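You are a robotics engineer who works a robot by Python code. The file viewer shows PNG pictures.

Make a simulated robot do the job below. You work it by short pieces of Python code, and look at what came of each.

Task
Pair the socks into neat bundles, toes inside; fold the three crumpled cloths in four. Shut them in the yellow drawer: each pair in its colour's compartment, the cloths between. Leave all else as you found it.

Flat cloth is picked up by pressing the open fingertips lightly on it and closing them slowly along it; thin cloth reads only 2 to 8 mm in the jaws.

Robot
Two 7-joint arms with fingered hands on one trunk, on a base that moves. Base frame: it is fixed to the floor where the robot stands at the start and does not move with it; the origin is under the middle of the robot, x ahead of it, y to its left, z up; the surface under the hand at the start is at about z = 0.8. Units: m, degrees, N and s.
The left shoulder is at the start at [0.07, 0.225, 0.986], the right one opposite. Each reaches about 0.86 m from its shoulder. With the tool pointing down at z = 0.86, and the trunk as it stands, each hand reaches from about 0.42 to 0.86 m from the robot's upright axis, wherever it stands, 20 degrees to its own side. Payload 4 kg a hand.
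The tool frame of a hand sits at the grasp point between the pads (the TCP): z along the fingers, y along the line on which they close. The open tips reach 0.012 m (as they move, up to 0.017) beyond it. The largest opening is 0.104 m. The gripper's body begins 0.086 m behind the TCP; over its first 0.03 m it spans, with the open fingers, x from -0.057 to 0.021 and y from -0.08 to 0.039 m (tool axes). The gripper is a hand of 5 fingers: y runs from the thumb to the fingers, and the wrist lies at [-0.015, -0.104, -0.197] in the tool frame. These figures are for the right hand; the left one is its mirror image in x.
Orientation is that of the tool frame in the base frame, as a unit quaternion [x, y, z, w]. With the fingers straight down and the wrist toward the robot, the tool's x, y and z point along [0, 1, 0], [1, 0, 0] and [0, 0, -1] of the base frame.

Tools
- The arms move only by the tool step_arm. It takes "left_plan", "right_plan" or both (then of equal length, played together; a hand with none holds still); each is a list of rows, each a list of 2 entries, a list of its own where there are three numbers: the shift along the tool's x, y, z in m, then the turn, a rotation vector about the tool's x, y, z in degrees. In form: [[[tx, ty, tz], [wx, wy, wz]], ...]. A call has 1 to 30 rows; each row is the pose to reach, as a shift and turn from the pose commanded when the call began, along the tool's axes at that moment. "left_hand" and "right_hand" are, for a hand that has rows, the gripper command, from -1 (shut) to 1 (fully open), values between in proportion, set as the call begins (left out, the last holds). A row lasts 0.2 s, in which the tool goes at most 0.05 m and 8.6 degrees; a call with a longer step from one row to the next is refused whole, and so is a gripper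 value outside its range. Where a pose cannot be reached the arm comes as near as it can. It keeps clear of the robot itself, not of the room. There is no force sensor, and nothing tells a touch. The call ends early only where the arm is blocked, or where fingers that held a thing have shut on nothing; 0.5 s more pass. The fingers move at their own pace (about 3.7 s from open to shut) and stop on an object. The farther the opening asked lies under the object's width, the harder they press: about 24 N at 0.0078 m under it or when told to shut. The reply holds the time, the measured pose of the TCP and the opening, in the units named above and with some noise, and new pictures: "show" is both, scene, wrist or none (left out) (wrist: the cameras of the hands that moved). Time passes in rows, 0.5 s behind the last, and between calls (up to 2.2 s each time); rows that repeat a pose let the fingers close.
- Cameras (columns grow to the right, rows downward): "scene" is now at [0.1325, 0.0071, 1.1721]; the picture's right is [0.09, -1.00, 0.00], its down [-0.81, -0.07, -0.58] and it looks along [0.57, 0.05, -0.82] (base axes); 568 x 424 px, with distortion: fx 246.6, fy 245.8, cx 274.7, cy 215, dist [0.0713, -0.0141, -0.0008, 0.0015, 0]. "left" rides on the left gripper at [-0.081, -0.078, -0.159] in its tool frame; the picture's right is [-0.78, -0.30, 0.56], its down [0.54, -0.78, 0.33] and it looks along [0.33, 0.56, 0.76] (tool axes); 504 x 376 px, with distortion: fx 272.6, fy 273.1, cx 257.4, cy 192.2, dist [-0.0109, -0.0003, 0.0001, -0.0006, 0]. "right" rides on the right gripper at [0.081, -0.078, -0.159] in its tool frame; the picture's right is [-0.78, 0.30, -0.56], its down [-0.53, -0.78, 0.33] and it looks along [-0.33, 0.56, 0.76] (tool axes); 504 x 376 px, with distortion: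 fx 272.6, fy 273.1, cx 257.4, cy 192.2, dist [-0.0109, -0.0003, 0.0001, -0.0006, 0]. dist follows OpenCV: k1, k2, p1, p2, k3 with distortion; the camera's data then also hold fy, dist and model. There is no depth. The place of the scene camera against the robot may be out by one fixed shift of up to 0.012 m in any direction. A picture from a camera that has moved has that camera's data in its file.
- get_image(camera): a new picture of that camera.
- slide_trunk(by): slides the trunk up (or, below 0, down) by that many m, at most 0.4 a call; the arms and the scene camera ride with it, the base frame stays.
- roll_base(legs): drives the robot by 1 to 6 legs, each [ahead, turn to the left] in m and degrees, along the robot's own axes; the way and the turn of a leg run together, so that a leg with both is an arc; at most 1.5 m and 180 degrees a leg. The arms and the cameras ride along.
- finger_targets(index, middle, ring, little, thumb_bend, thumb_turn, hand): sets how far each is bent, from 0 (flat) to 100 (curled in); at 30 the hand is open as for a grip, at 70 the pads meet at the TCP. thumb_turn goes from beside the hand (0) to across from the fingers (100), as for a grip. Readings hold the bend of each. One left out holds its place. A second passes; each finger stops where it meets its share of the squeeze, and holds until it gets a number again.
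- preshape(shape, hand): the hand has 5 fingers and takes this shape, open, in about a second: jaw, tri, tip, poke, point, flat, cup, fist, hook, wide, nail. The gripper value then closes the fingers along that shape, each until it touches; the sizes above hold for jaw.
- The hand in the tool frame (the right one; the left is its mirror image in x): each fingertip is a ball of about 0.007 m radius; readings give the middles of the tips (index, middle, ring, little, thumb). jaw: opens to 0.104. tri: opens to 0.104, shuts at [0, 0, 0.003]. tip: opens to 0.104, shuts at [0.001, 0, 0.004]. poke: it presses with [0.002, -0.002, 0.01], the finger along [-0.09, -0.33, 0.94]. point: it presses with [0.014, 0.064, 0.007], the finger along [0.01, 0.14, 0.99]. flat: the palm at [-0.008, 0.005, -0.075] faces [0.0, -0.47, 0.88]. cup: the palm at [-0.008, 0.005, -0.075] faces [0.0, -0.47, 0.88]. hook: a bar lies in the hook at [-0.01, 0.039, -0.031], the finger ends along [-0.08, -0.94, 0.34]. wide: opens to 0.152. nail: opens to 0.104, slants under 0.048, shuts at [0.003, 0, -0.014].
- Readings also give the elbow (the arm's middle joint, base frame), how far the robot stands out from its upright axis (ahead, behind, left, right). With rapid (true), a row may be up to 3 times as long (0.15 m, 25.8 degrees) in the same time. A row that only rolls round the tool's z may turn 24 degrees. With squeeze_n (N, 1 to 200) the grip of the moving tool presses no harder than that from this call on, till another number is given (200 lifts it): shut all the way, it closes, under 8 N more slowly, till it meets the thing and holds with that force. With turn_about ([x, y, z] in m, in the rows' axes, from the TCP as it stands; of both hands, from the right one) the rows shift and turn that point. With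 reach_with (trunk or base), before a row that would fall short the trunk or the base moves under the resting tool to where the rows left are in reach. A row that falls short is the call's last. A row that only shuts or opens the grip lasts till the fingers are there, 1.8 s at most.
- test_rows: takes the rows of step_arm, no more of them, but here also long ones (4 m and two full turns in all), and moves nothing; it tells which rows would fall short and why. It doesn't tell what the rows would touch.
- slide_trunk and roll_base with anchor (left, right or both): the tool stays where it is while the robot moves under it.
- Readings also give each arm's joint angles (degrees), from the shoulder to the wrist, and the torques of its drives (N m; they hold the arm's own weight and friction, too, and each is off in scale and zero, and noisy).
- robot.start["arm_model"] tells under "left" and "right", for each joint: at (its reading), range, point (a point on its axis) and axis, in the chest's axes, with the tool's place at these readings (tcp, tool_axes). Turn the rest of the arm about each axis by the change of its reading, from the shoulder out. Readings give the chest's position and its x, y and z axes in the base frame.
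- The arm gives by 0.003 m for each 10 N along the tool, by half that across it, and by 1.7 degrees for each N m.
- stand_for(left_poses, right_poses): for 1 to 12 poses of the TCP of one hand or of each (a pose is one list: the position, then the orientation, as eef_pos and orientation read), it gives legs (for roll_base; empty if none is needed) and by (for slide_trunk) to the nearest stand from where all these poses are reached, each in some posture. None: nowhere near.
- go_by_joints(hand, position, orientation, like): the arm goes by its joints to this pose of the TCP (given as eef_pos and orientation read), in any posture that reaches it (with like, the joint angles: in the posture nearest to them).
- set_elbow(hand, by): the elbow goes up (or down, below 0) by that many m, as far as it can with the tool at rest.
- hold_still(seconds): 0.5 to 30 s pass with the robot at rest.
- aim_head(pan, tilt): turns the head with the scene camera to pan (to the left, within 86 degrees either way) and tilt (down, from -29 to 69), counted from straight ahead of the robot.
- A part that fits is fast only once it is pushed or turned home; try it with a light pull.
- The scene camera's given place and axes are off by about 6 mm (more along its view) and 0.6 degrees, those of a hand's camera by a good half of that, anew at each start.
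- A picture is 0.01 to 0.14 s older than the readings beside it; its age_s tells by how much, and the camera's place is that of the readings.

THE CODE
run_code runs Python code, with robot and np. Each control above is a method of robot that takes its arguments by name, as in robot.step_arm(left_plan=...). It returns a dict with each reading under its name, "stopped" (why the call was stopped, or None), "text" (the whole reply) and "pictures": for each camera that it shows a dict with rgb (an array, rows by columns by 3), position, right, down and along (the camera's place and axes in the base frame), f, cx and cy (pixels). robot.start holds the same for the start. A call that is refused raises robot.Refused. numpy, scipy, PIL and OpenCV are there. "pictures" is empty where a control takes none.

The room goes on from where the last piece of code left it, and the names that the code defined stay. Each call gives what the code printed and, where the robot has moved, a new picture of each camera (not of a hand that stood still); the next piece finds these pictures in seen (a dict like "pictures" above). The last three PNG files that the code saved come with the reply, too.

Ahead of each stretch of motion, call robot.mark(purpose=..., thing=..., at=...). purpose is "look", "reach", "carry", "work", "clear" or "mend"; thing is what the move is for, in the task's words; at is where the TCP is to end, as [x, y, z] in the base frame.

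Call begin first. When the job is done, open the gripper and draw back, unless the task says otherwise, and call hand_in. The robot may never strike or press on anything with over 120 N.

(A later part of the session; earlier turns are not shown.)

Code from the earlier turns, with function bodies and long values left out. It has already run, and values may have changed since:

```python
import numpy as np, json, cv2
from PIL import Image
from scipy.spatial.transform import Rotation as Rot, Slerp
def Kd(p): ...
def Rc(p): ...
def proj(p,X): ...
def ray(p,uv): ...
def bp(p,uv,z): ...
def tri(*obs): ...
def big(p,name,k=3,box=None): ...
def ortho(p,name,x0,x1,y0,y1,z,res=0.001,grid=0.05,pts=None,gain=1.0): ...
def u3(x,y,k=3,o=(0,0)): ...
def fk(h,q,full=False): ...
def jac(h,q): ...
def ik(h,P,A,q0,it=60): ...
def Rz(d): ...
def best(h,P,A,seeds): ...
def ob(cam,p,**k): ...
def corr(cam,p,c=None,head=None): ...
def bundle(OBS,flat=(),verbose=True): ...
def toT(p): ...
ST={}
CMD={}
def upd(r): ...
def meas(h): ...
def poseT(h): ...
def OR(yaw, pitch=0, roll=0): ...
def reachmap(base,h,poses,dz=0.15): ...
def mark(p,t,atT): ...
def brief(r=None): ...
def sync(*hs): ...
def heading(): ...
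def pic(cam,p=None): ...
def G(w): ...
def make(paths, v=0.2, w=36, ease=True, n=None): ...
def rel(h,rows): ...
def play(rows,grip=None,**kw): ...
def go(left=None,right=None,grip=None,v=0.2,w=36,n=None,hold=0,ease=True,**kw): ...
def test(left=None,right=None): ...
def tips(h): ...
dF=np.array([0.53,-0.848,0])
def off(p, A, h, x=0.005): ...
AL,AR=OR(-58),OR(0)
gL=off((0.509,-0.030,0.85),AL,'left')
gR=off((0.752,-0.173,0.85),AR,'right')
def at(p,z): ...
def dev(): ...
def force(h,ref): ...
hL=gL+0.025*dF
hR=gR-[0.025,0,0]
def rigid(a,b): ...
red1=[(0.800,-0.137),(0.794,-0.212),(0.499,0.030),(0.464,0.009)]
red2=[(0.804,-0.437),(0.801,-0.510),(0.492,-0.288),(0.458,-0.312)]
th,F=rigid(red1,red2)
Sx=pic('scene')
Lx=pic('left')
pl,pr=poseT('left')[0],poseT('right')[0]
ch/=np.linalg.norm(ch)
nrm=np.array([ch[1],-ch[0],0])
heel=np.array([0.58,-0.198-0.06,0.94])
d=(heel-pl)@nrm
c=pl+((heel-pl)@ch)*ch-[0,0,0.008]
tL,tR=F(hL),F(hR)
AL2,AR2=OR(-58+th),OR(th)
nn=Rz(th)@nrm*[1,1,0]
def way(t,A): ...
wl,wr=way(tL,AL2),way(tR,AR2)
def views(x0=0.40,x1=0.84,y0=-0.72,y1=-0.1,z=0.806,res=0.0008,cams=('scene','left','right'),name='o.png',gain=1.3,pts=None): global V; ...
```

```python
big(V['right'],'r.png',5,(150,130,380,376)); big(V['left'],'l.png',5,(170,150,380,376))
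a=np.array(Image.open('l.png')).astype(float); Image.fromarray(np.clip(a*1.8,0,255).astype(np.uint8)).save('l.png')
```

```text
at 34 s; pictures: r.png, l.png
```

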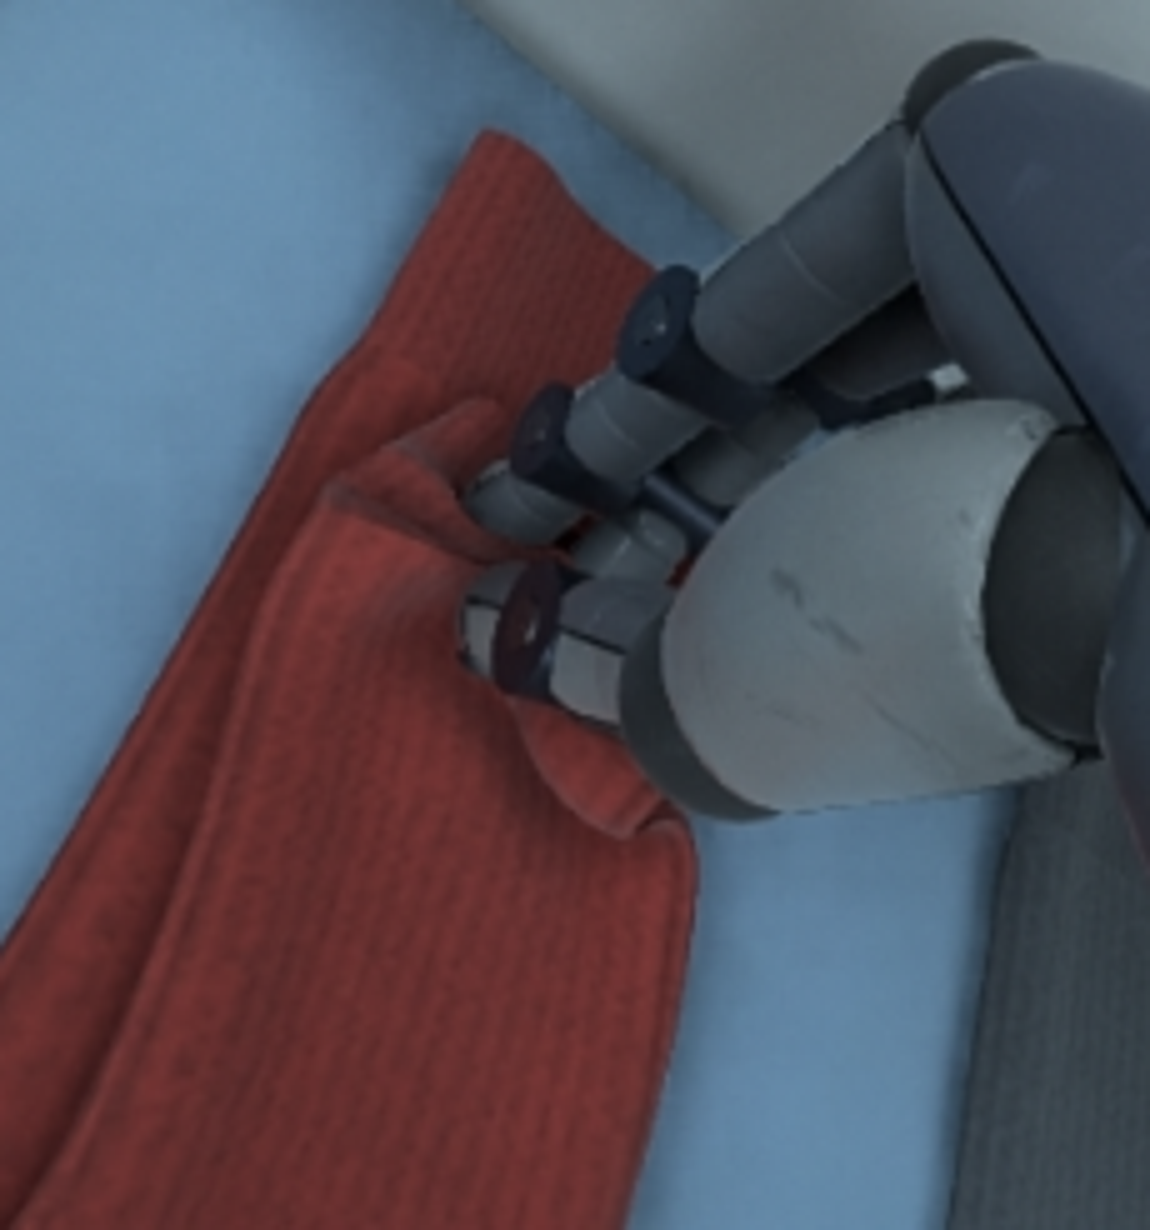

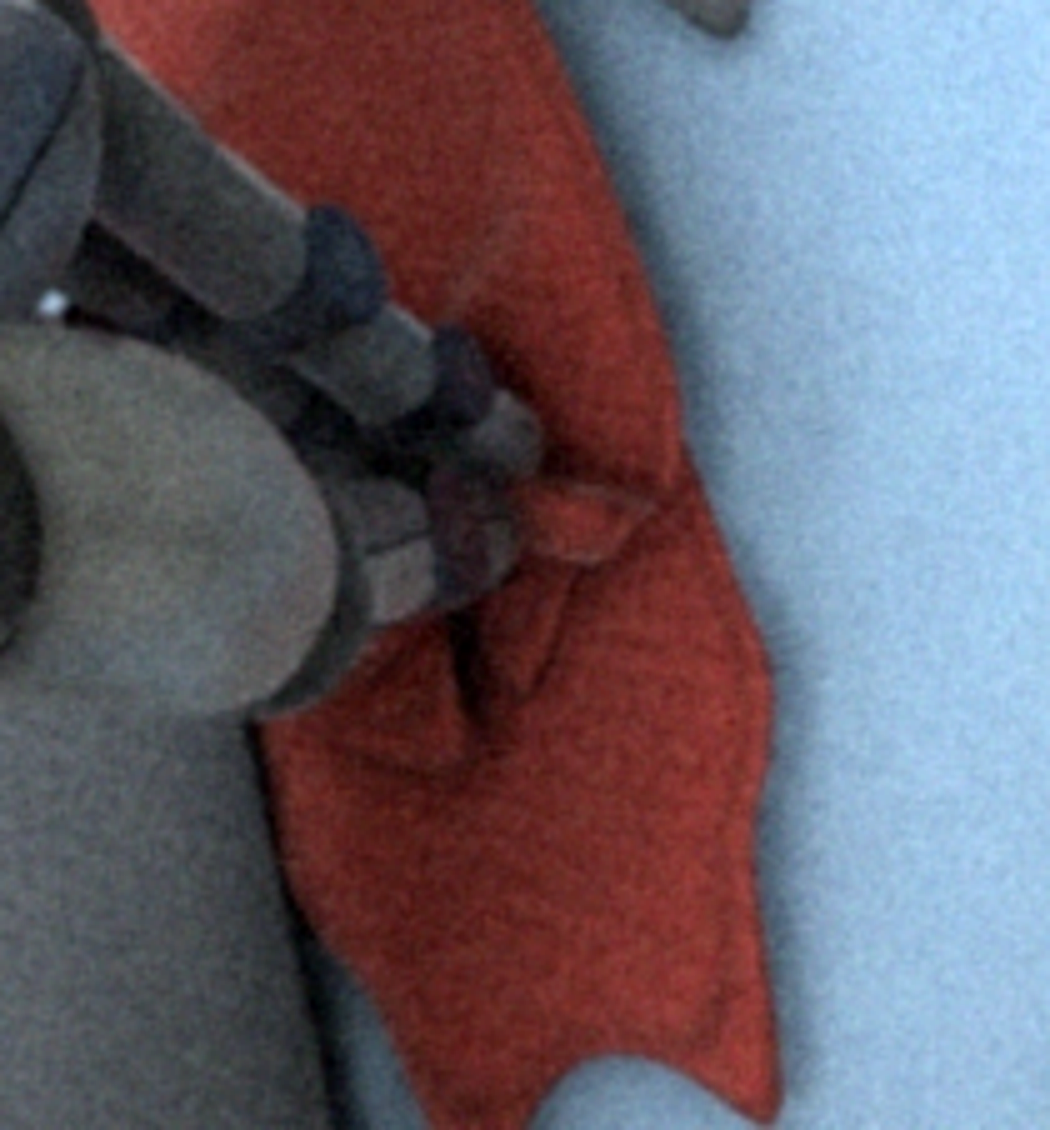

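```python
dF2=Rz(th)@dF; dLg=Rz(th)@np.array([1.,0,0])
pL=tL+[0.002,0.008,0]-0.002*dF2; pR=tR+0.012*dLg+[0,0.004,0]
mark("carry","red sock",at(pR,0.817))
go(left=[(at((tL+pL)/2,0.823),AL2),(at(pL,0.817),AL2)],right=[(at((tR+pR)/2,0.824),AR2),(at(pR,0.817),AR2)],n=3)
mark("clear","red sock",at(pR+0.02*dLg,0.86))
go(left=[(at(pL-0.024*dF2,0.817),AL2)],right=[(at(pR+0.021*dLg,0.817),AR2)],n=8,ease=False,grip={'left':0.05,'right':0.05})
dev()
go(left=[(at(pL-0.024*dF2,0.86),AL2)],right=[(at(pR+0.019*dLg,0.86),AR2)],v=0.12)
views()
```

```text
left dev mm [-1.2 -0.7  0.2] deg [0.   0.   0.05] w 0.0515 tau [7.75, 0.81, 5.25, 4.07, -0.29, 0.35, 0.2] bend [51.0, 51.0, 51.0, 50.0, 50.0, 100.0]
right dev mm [-1.6  0.   0.3] deg [ 0.    0.   -0.15] w 0.0496 tau [16.7, 2.06, 6.69, 0.52, -1.12, 0.66, 0.08] bend [51.0, 52.0, 51.0, 51.0, 51.0, 100.0]
at 39 s; pictures: scene, right, left, o.png
```

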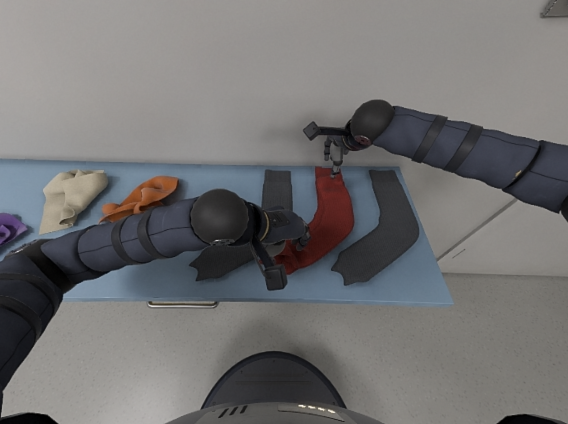

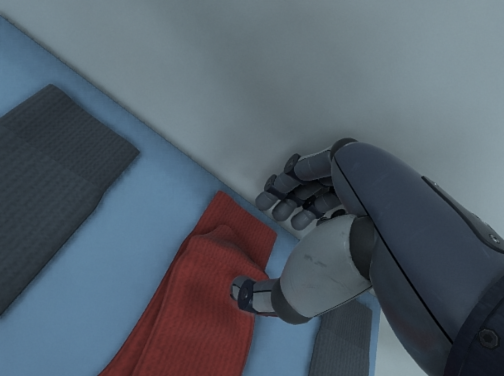

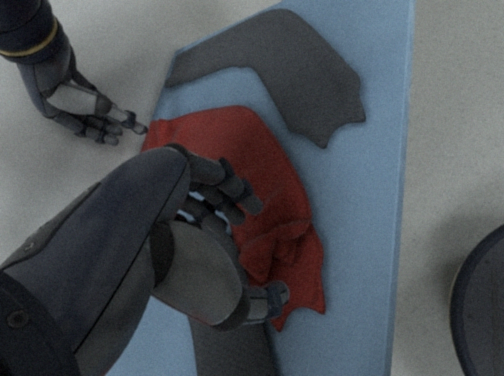

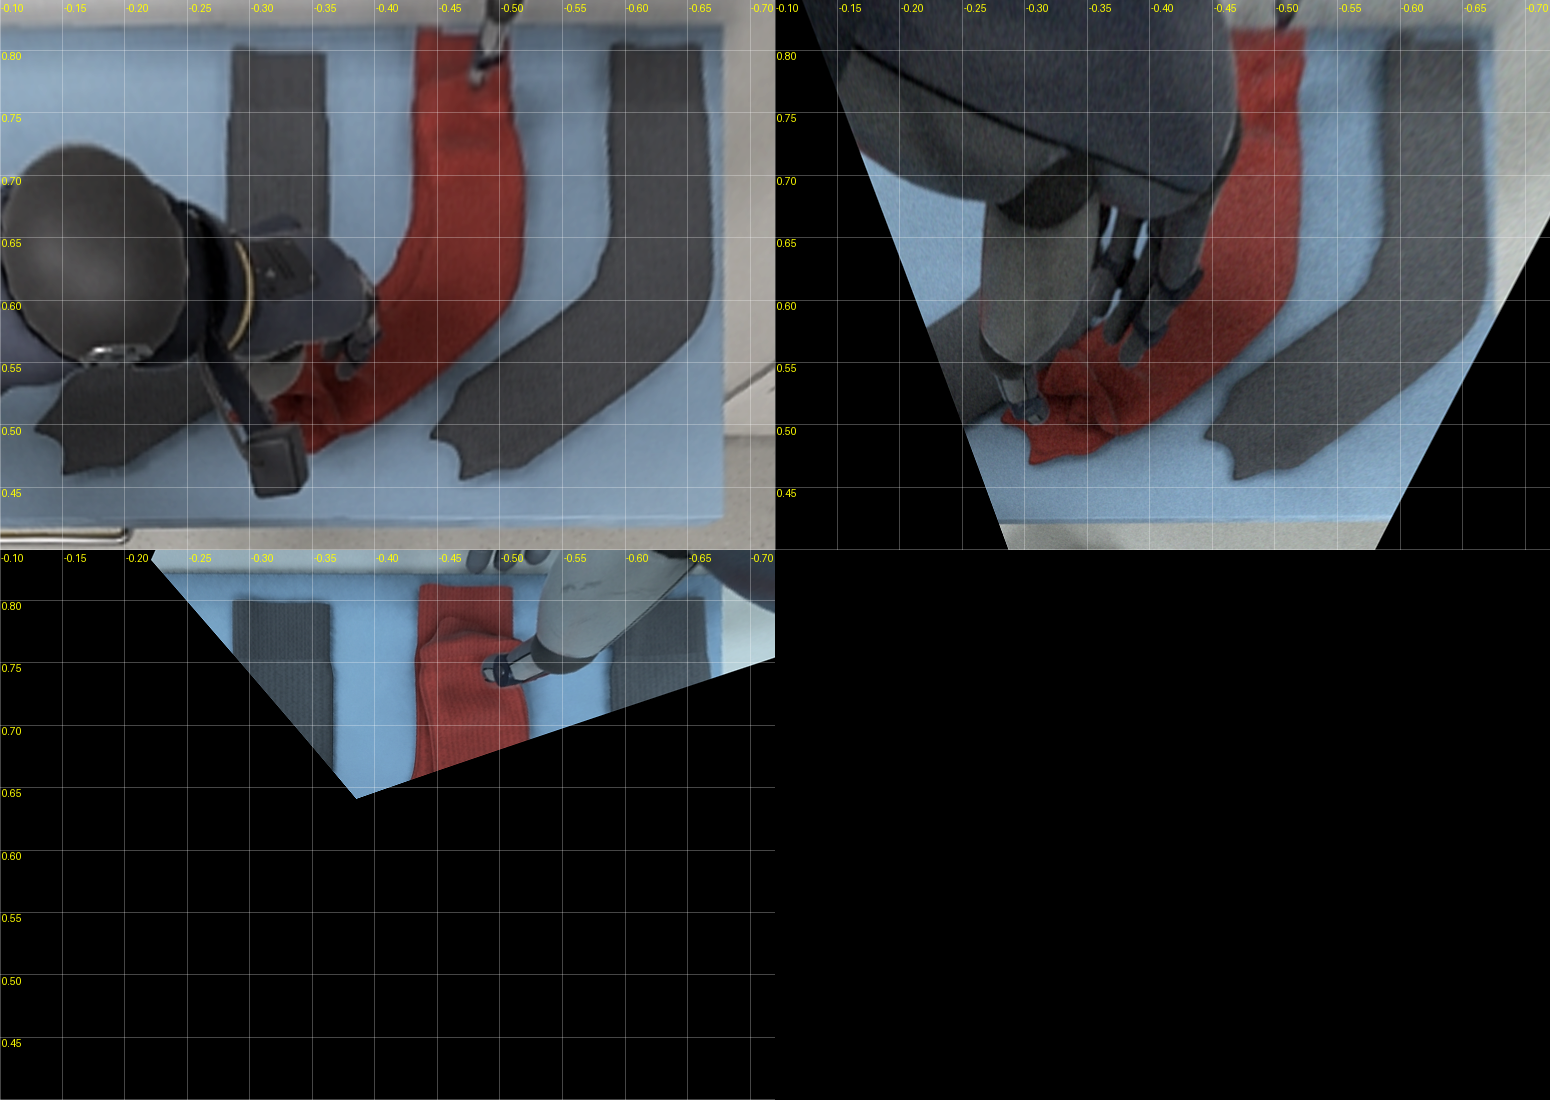

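```python
def zoom(p,name,box,k=5,gain=1.0,gam=1.0):
    a=np.array(Image.fromarray(p['rgb']).crop(box).resize((int((box[2]-box[0])*k),int((box[3]-box[1])*k)),Image.BICUBIC)).astype(float)
    Image.fromarray(np.clip(255*(a*gain/255)**gam,0,255).astype(np.uint8)).save(name)
def picavg(cam,n=4):
    ps=[pic(cam) for _ in range(n)]; q=dict(ps[0]); q['rgb']=np.mean([p['rgb'] for p in ps],0).round().astype(np.uint8)
    for k in('position','right','down','along'): q[k]=np.mean([p[k] for p in ps],0)
    return q
Lx=picavg('left',6)
zoom(V['right'],'r.png',(130,160,330,376),5,1.3); zoom(Lx,'l.png',(190,170,350,350),6,1.9)
```

```text
at 39 s; pictures: r.png, l.png
```

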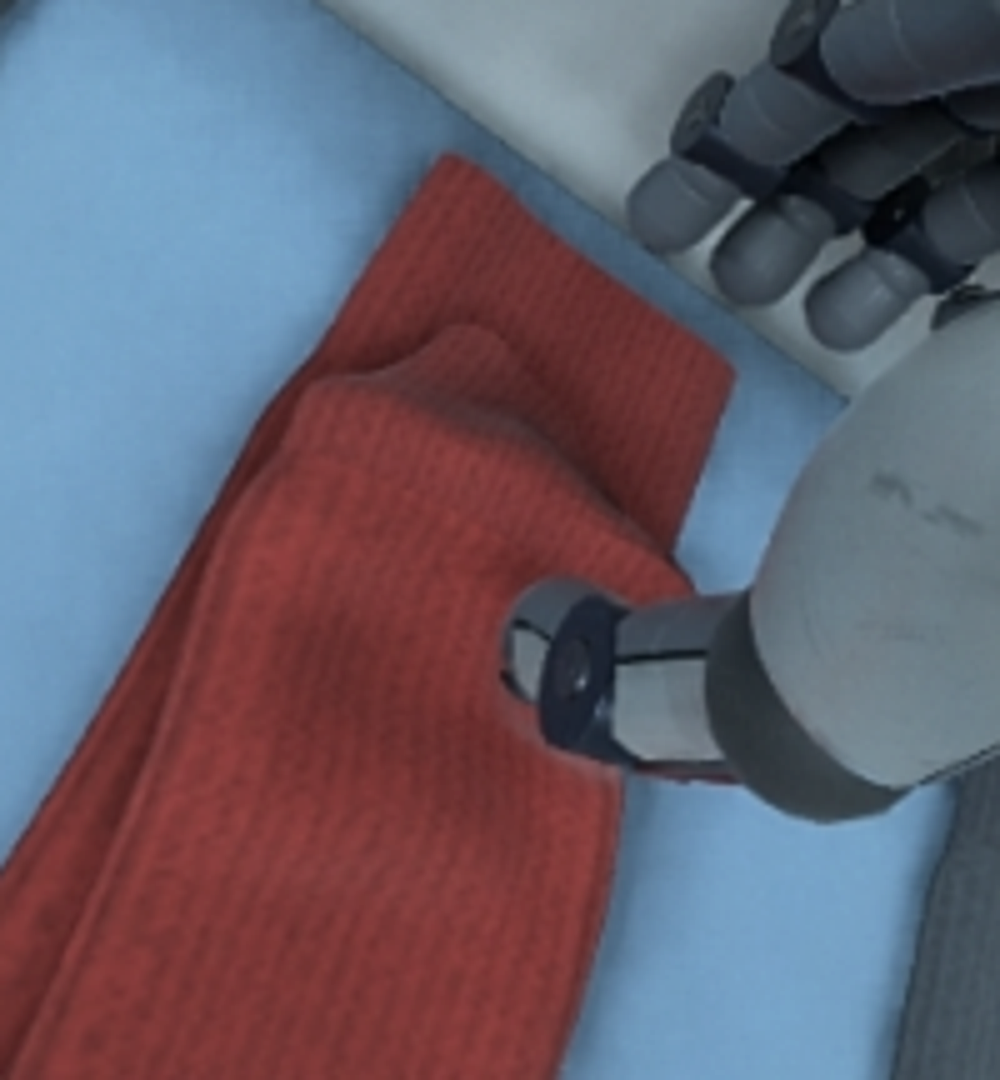

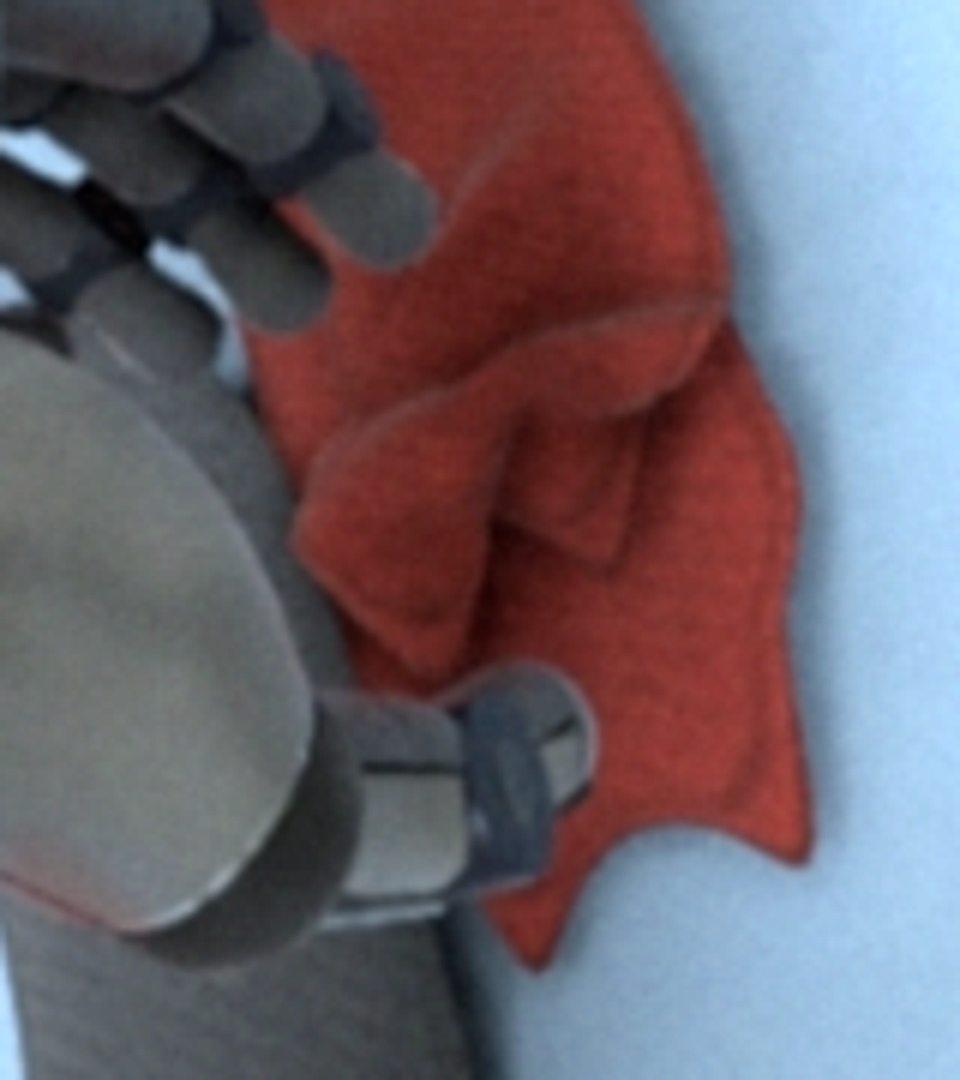

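```python
d=np.array([0.586,-0.81,0]); toe=np.array([0.486,-0.294,0]); A1=OR(-54,2)
g=off(toe+0.05*d,A1,'left',0.004); print(g,CMD['left'][0])
mark("reach","red socks' toes",at(g,0.8135))
go(left=[(at(g,0.835),A1),(at(g,0.8135),A1)],v=0.08)
dev(); ref=dict(ST)
mark("work","red socks' toes",at(g+0.024*d,0.8135))
go(left=[(at(g+0.024*d,0.8135),A1)],n=8,ease=False,hold=1,grip={'left':0})
dev()
Lx=picavg('left',4); zoom(Lx,'l.png',(130,80,380,376),4,1.8)
```

```text
[ 0.51206393 -0.33685114  0.        ] [ 0.50309504 -0.34173755  0.86      ]
left dev mm [-0.5 -0.7  0.9] deg [ 0.13 -0.17 -0.3 ] w 0.0515 tau [6.66, 1.52, 4.74, 3.97, -0.28, 0.21, 0.21] bend [51.0, 51.0, 51.0, 50.0, 50.0, 100.0]
right dev mm [-0.2 -0.7  0.5] deg [ 0.01  0.16 -0.15] w 0.0502 tau [16.22, 1.37, 6.68, 0.41, -0.71, 0.52, 0.07] bend [51.0, 51.0, 51.0, 51.0, 51.0, 100.0]
left dev mm [-0.7 -1.   2.1] deg [ 0.13 -0.17 -0.45] w 0.0 tau [6.78, 1.08, 3.74, 3.07, -0.06, -0.36, 0.2] bend [69.0, 71.0, 71.0, 72.0, 69.0, 100.0]
right dev mm [-0.2 -0.6  0.3] deg [ 0.01  0.16 -0.15] w 0.0499 tau [16.34, 0.78, 6.47, 0.19, -0.63, 0.42, 0.0] bend [51.0, 50.0, 51.0, 51.0, 51.0, 100.0]
at 43 s; pictures: scene, left, l.png
```

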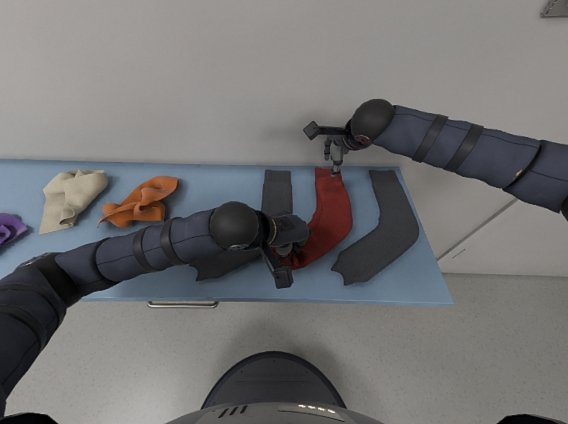

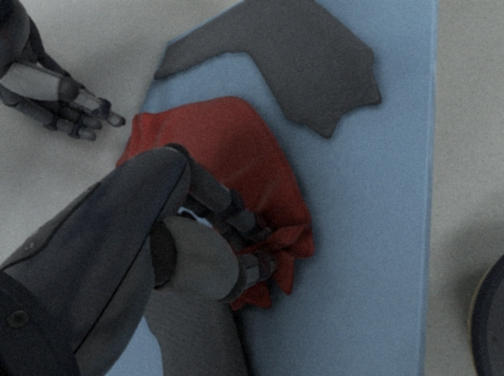

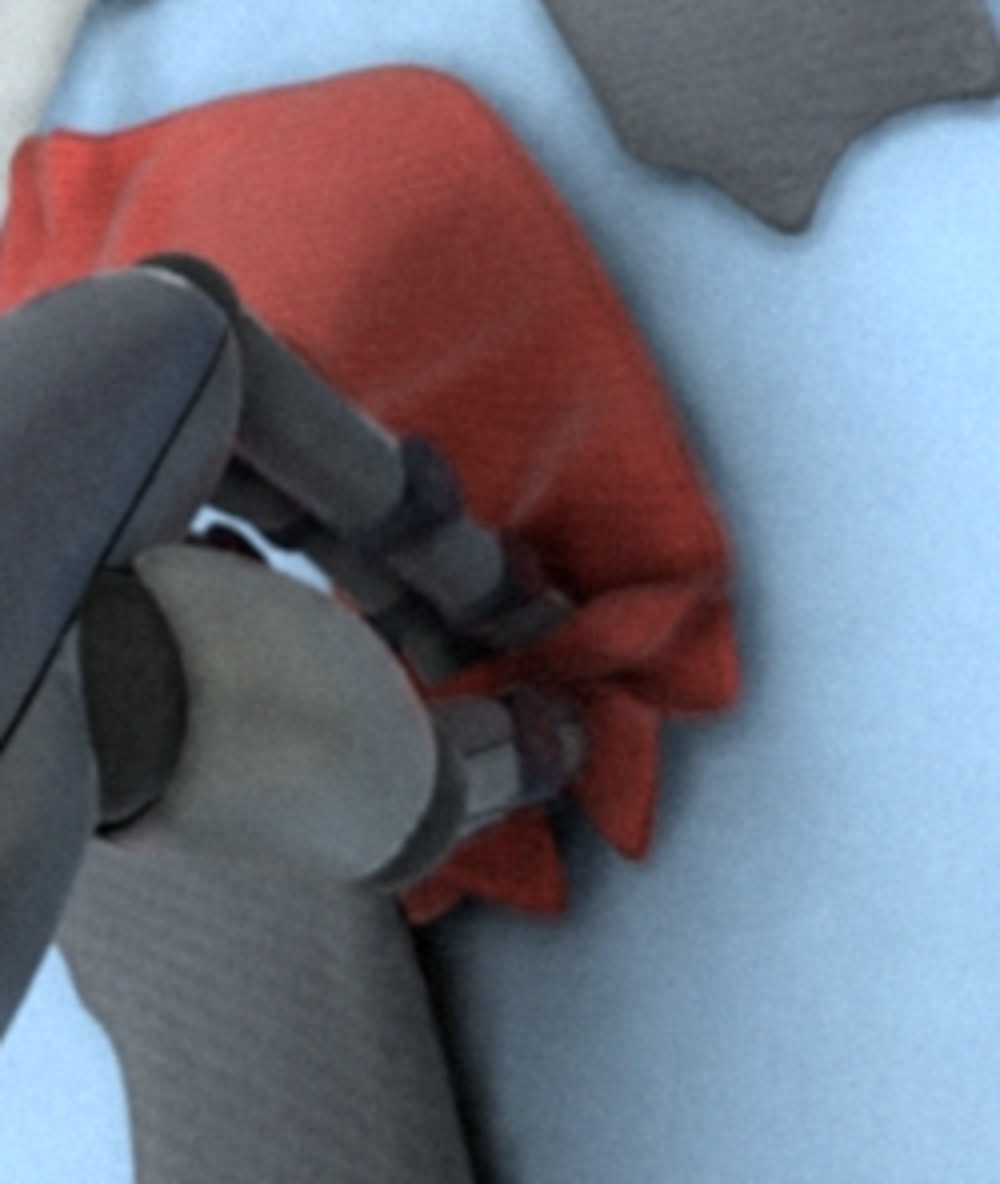

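```python
def arc(p0,p1,A0,A1,hgt,n=8,z1=None):
    p0=np.array(p0,float);p1=np.array(p1,float); sl=Slerp([0,1],Rot.from_matrix([A0,A1])); out=[]
    for i in range(1,n+1):
        a=np.pi*i/n; f=0.35*(i/n)+0.65*(1-np.cos(a))/2
        out.append((p0+(p1-p0)*f+[0,0,hgt*np.sin(a)],sl(f).as_matrix()))
    return out
A2=OR(-32,0); c=np.array([0.858,-0.513,0])
p1=off((0.600,-0.423,0.834),A2,'left',0.004)
wl=arc(CMD['left'][0],p1,A1,A2,0.036)
pr0=CMD['right'][0]
wr=[(pr0+np.array([-0.005,-0.08,0.03])*(i+1)/8,AR2) for i in range(8)]
mark("work","red socks' toes",p1)
go(left=wl,right=wr,v=0.07)
dev()
Lx=picavg('left',4); zoom(Lx,'l.png',(130,80,380,376),4,1.8); zoom(pic('scene'),'s.png',(240,140,400,300),6,1.4)
```

```text
left dev mm [-0.9 -0.7  0.2] deg [-0.  -0.  -0.3] w 0.0 tau [9.41, -1.24, 5.54, 4.52, -0.55, 0.33, 0.22] bend [68.0, 70.0, 72.0, 72.0, 70.0, 100.0]
right dev mm [ 0.1 -0.6  0.1] deg [ 0.01  0.16 -0.08] w 0.0499 tau [15.7, 1.49, 6.94, 0.27, -0.6, 0.46, 0.07] bend [51.0, 50.0, 51.0, 51.0, 51.0, 100.0]
at 46 s; pictures: scene, right, left, l.png, s.png
```

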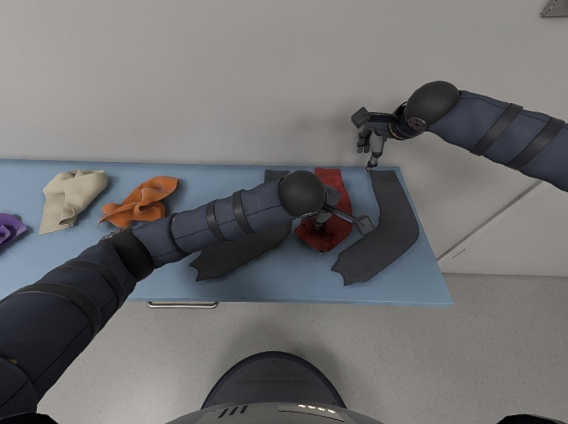

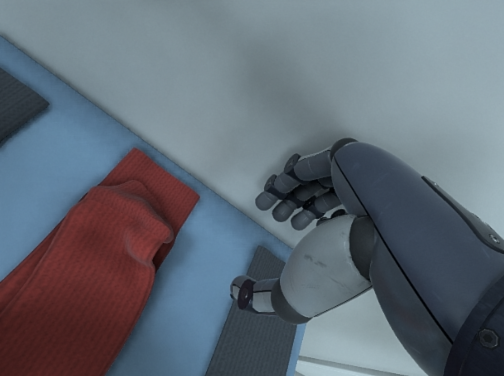

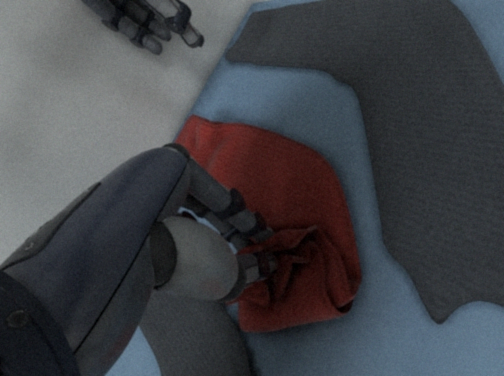

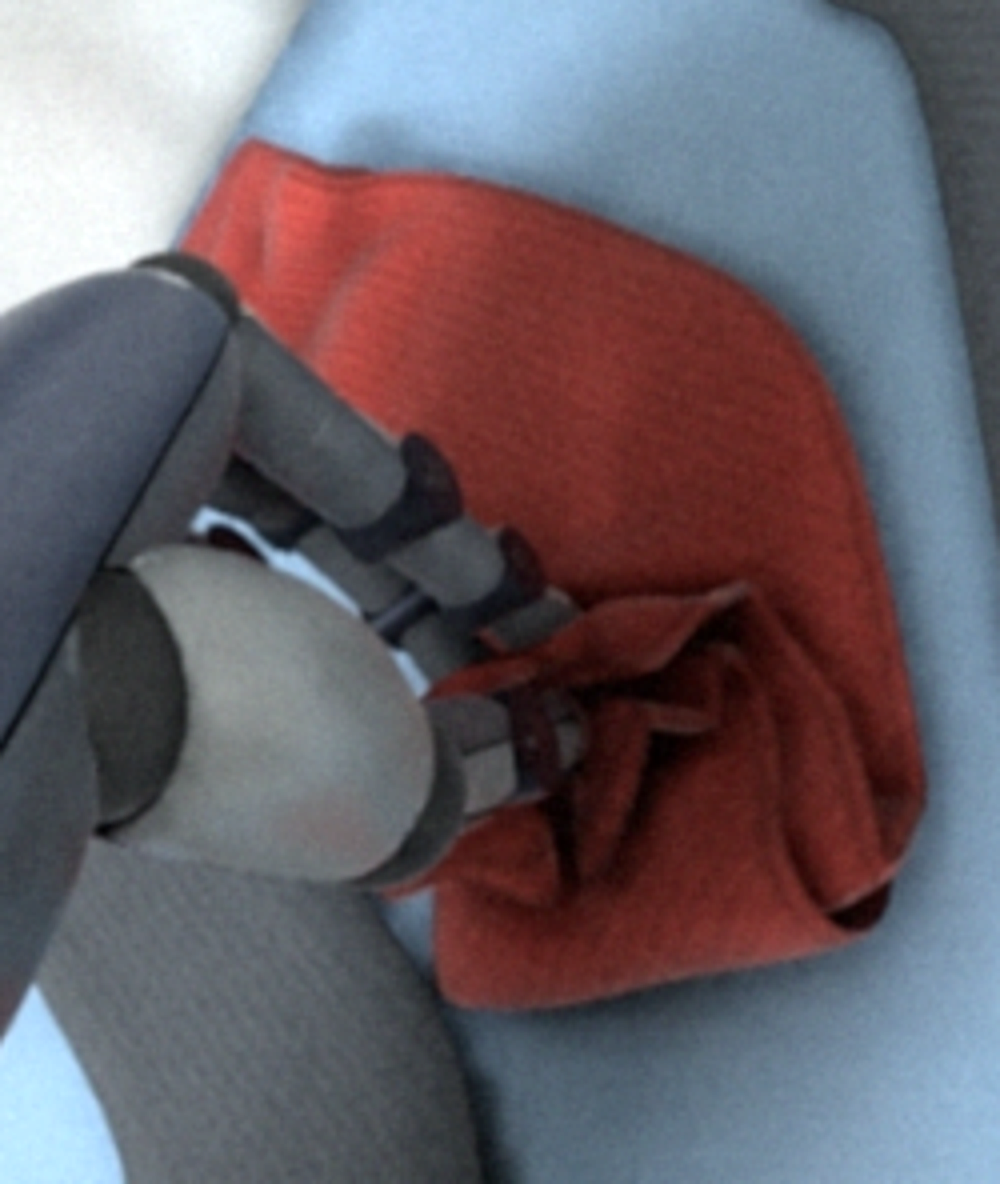

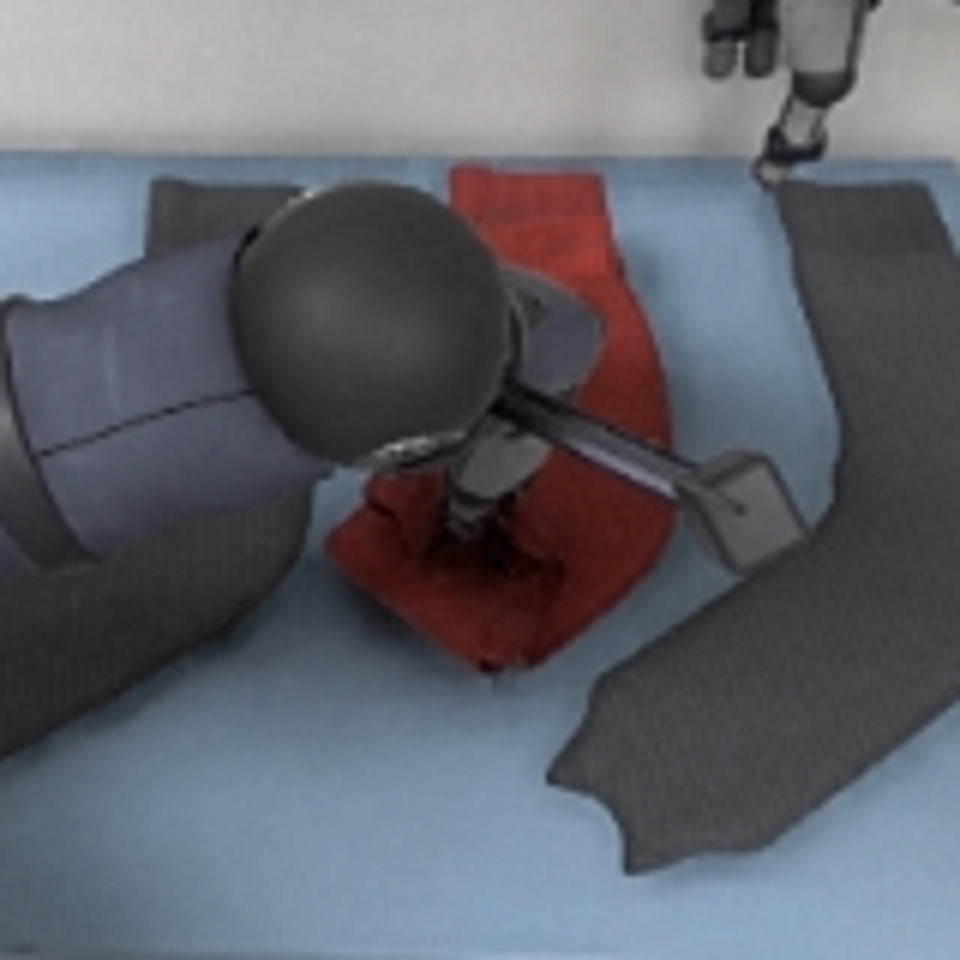

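```python
mark("work","red socks' toes",at(p1+0.08*c,0.83))
go(left=[(at(p1+0.027*c,0.832),A2)],n=8,ease=False,grip={'left':0.055})
go(left=[(at(p1+0.055*c,0.829),A2),(at(p1+0.08*c,0.829),A2),(at(p1+0.085*c,0.87),A2)],v=0.06)
dev()
Lx=picavg('left',4); zoom(Lx,'l.png',(130,126,430,376),4,1.8); zoom(pic('scene'),'s.png',(240,140,400,300),6,1.4)
```

```text
left dev mm [-0.7 -1.  -0.3] deg [ 0.04 -0.11 -0.3 ] w 0.0544 tau [11.83, -1.49, 6.07, 3.5, -0.42, 0.41, 0.23] bend [49.0, 49.0, 49.0, 49.0, 50.0, 100.0]
right dev mm [-0.1 -0.4 -0.5] deg [ 0.01  0.16 -0.15] w 0.0499 tau [15.91, 1.88, 6.82, 0.23, -0.48, 0.41, 0.05] bend [51.0, 50.0, 51.0, 51.0, 51.0, 100.0]
at 50 s; pictures: scene, left, l.png, s.png
```

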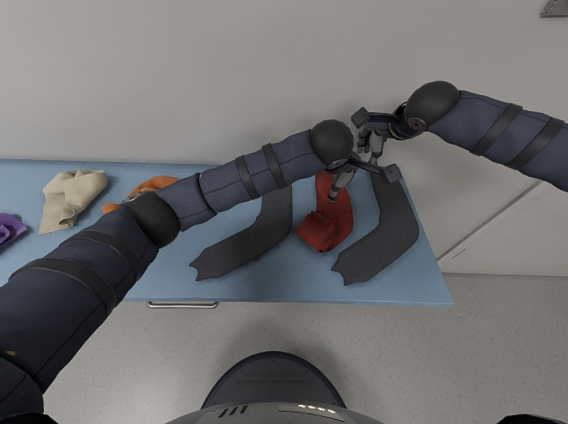

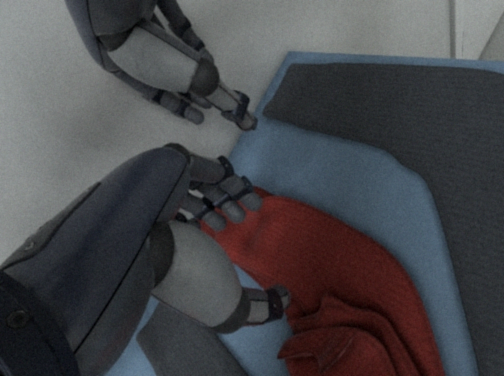

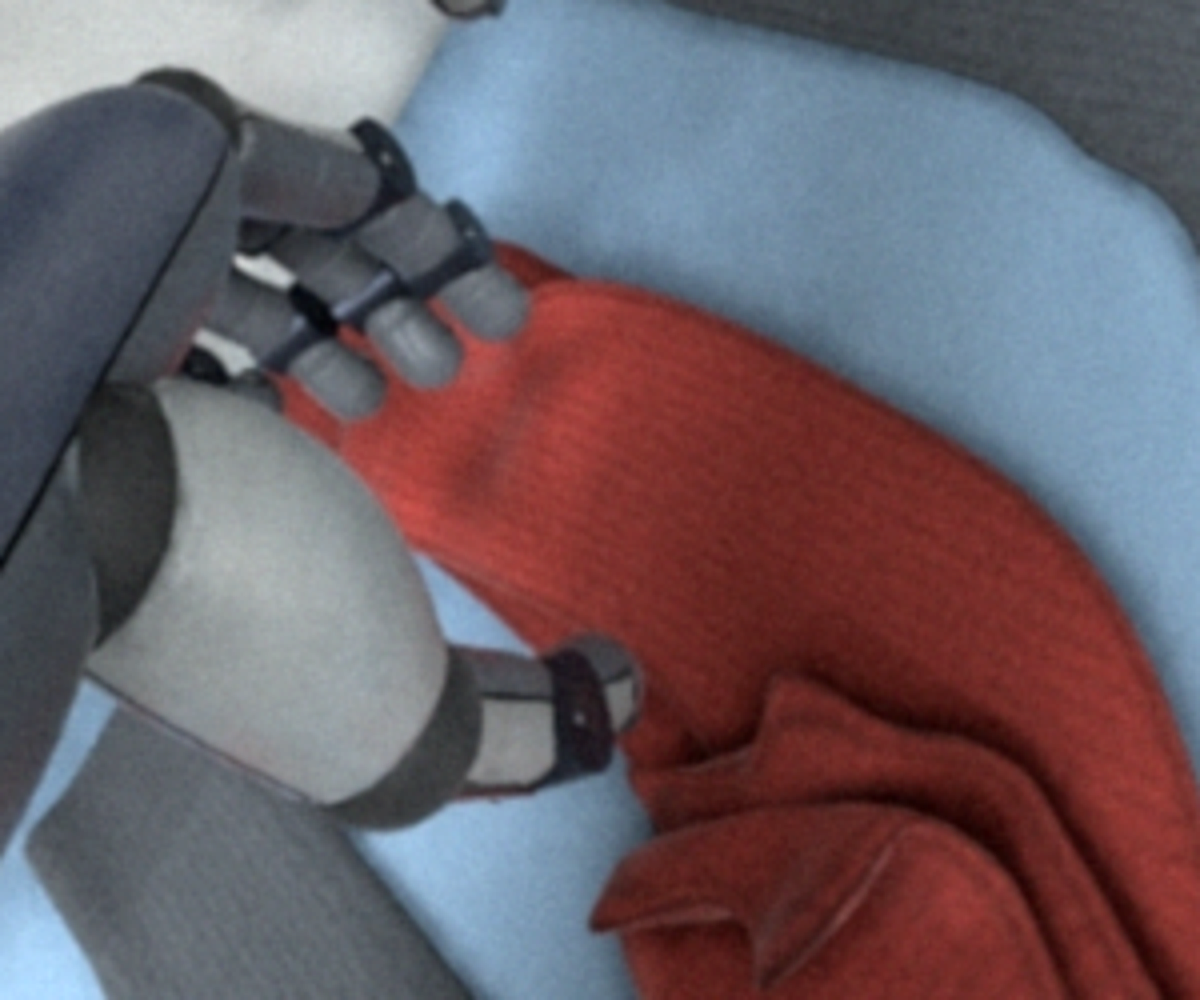

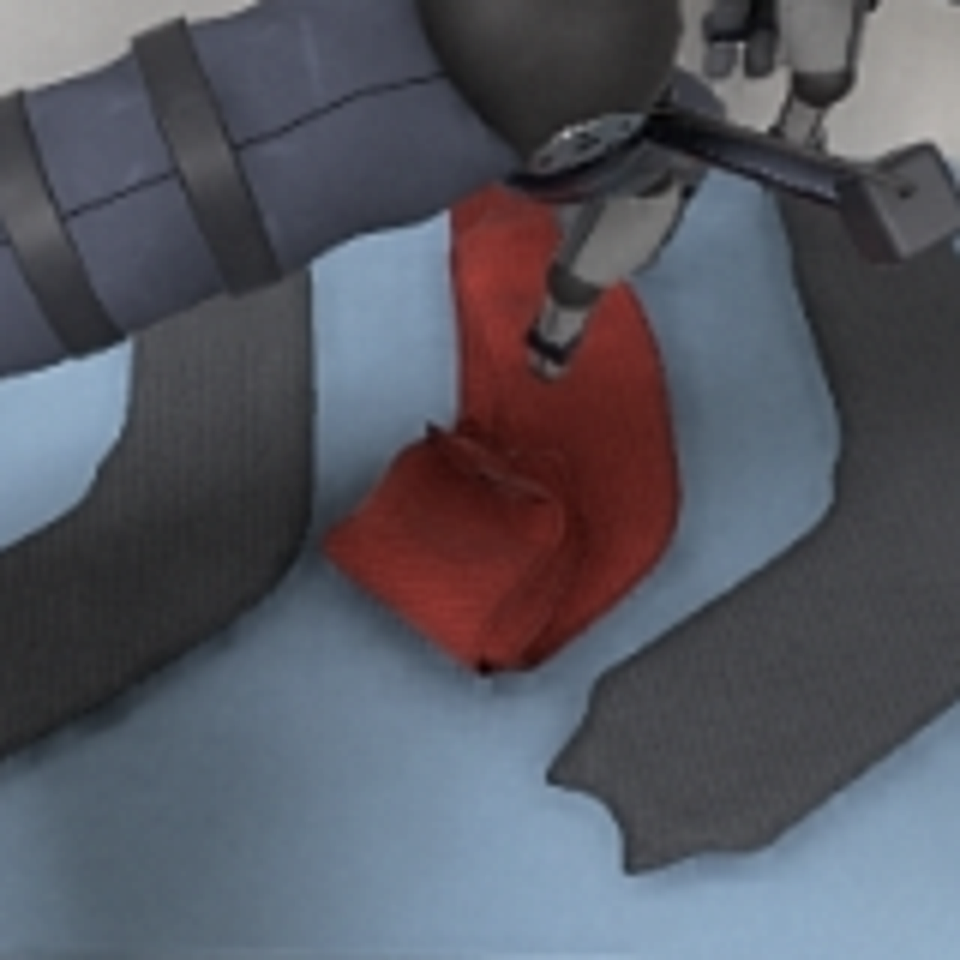

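```python
mark("reach","red socks' cuffs",(0.757,-0.465,0.87))
go(left=[((0.60,-0.36,0.90),OR(-40)),((0.505,-0.18,0.88),OR(-58))],right=[((0.755,-0.535,0.89),OR(2)),((0.755,-0.465,0.87),OR(0))],grip={'left':0.034},v=0.18)
views(0.46,0.84,-0.60,-0.28,0.812,0.0005,cams=('scene','right'))
zoom(V['scene'],'s.png',(270,150,380,270),8,1.4); zoom(V['right'],'r.png',(80,160,330,376),4,1.3)
```

```text
at 53 s; pictures: scene, right, left, o.png, s.png, r.png
```

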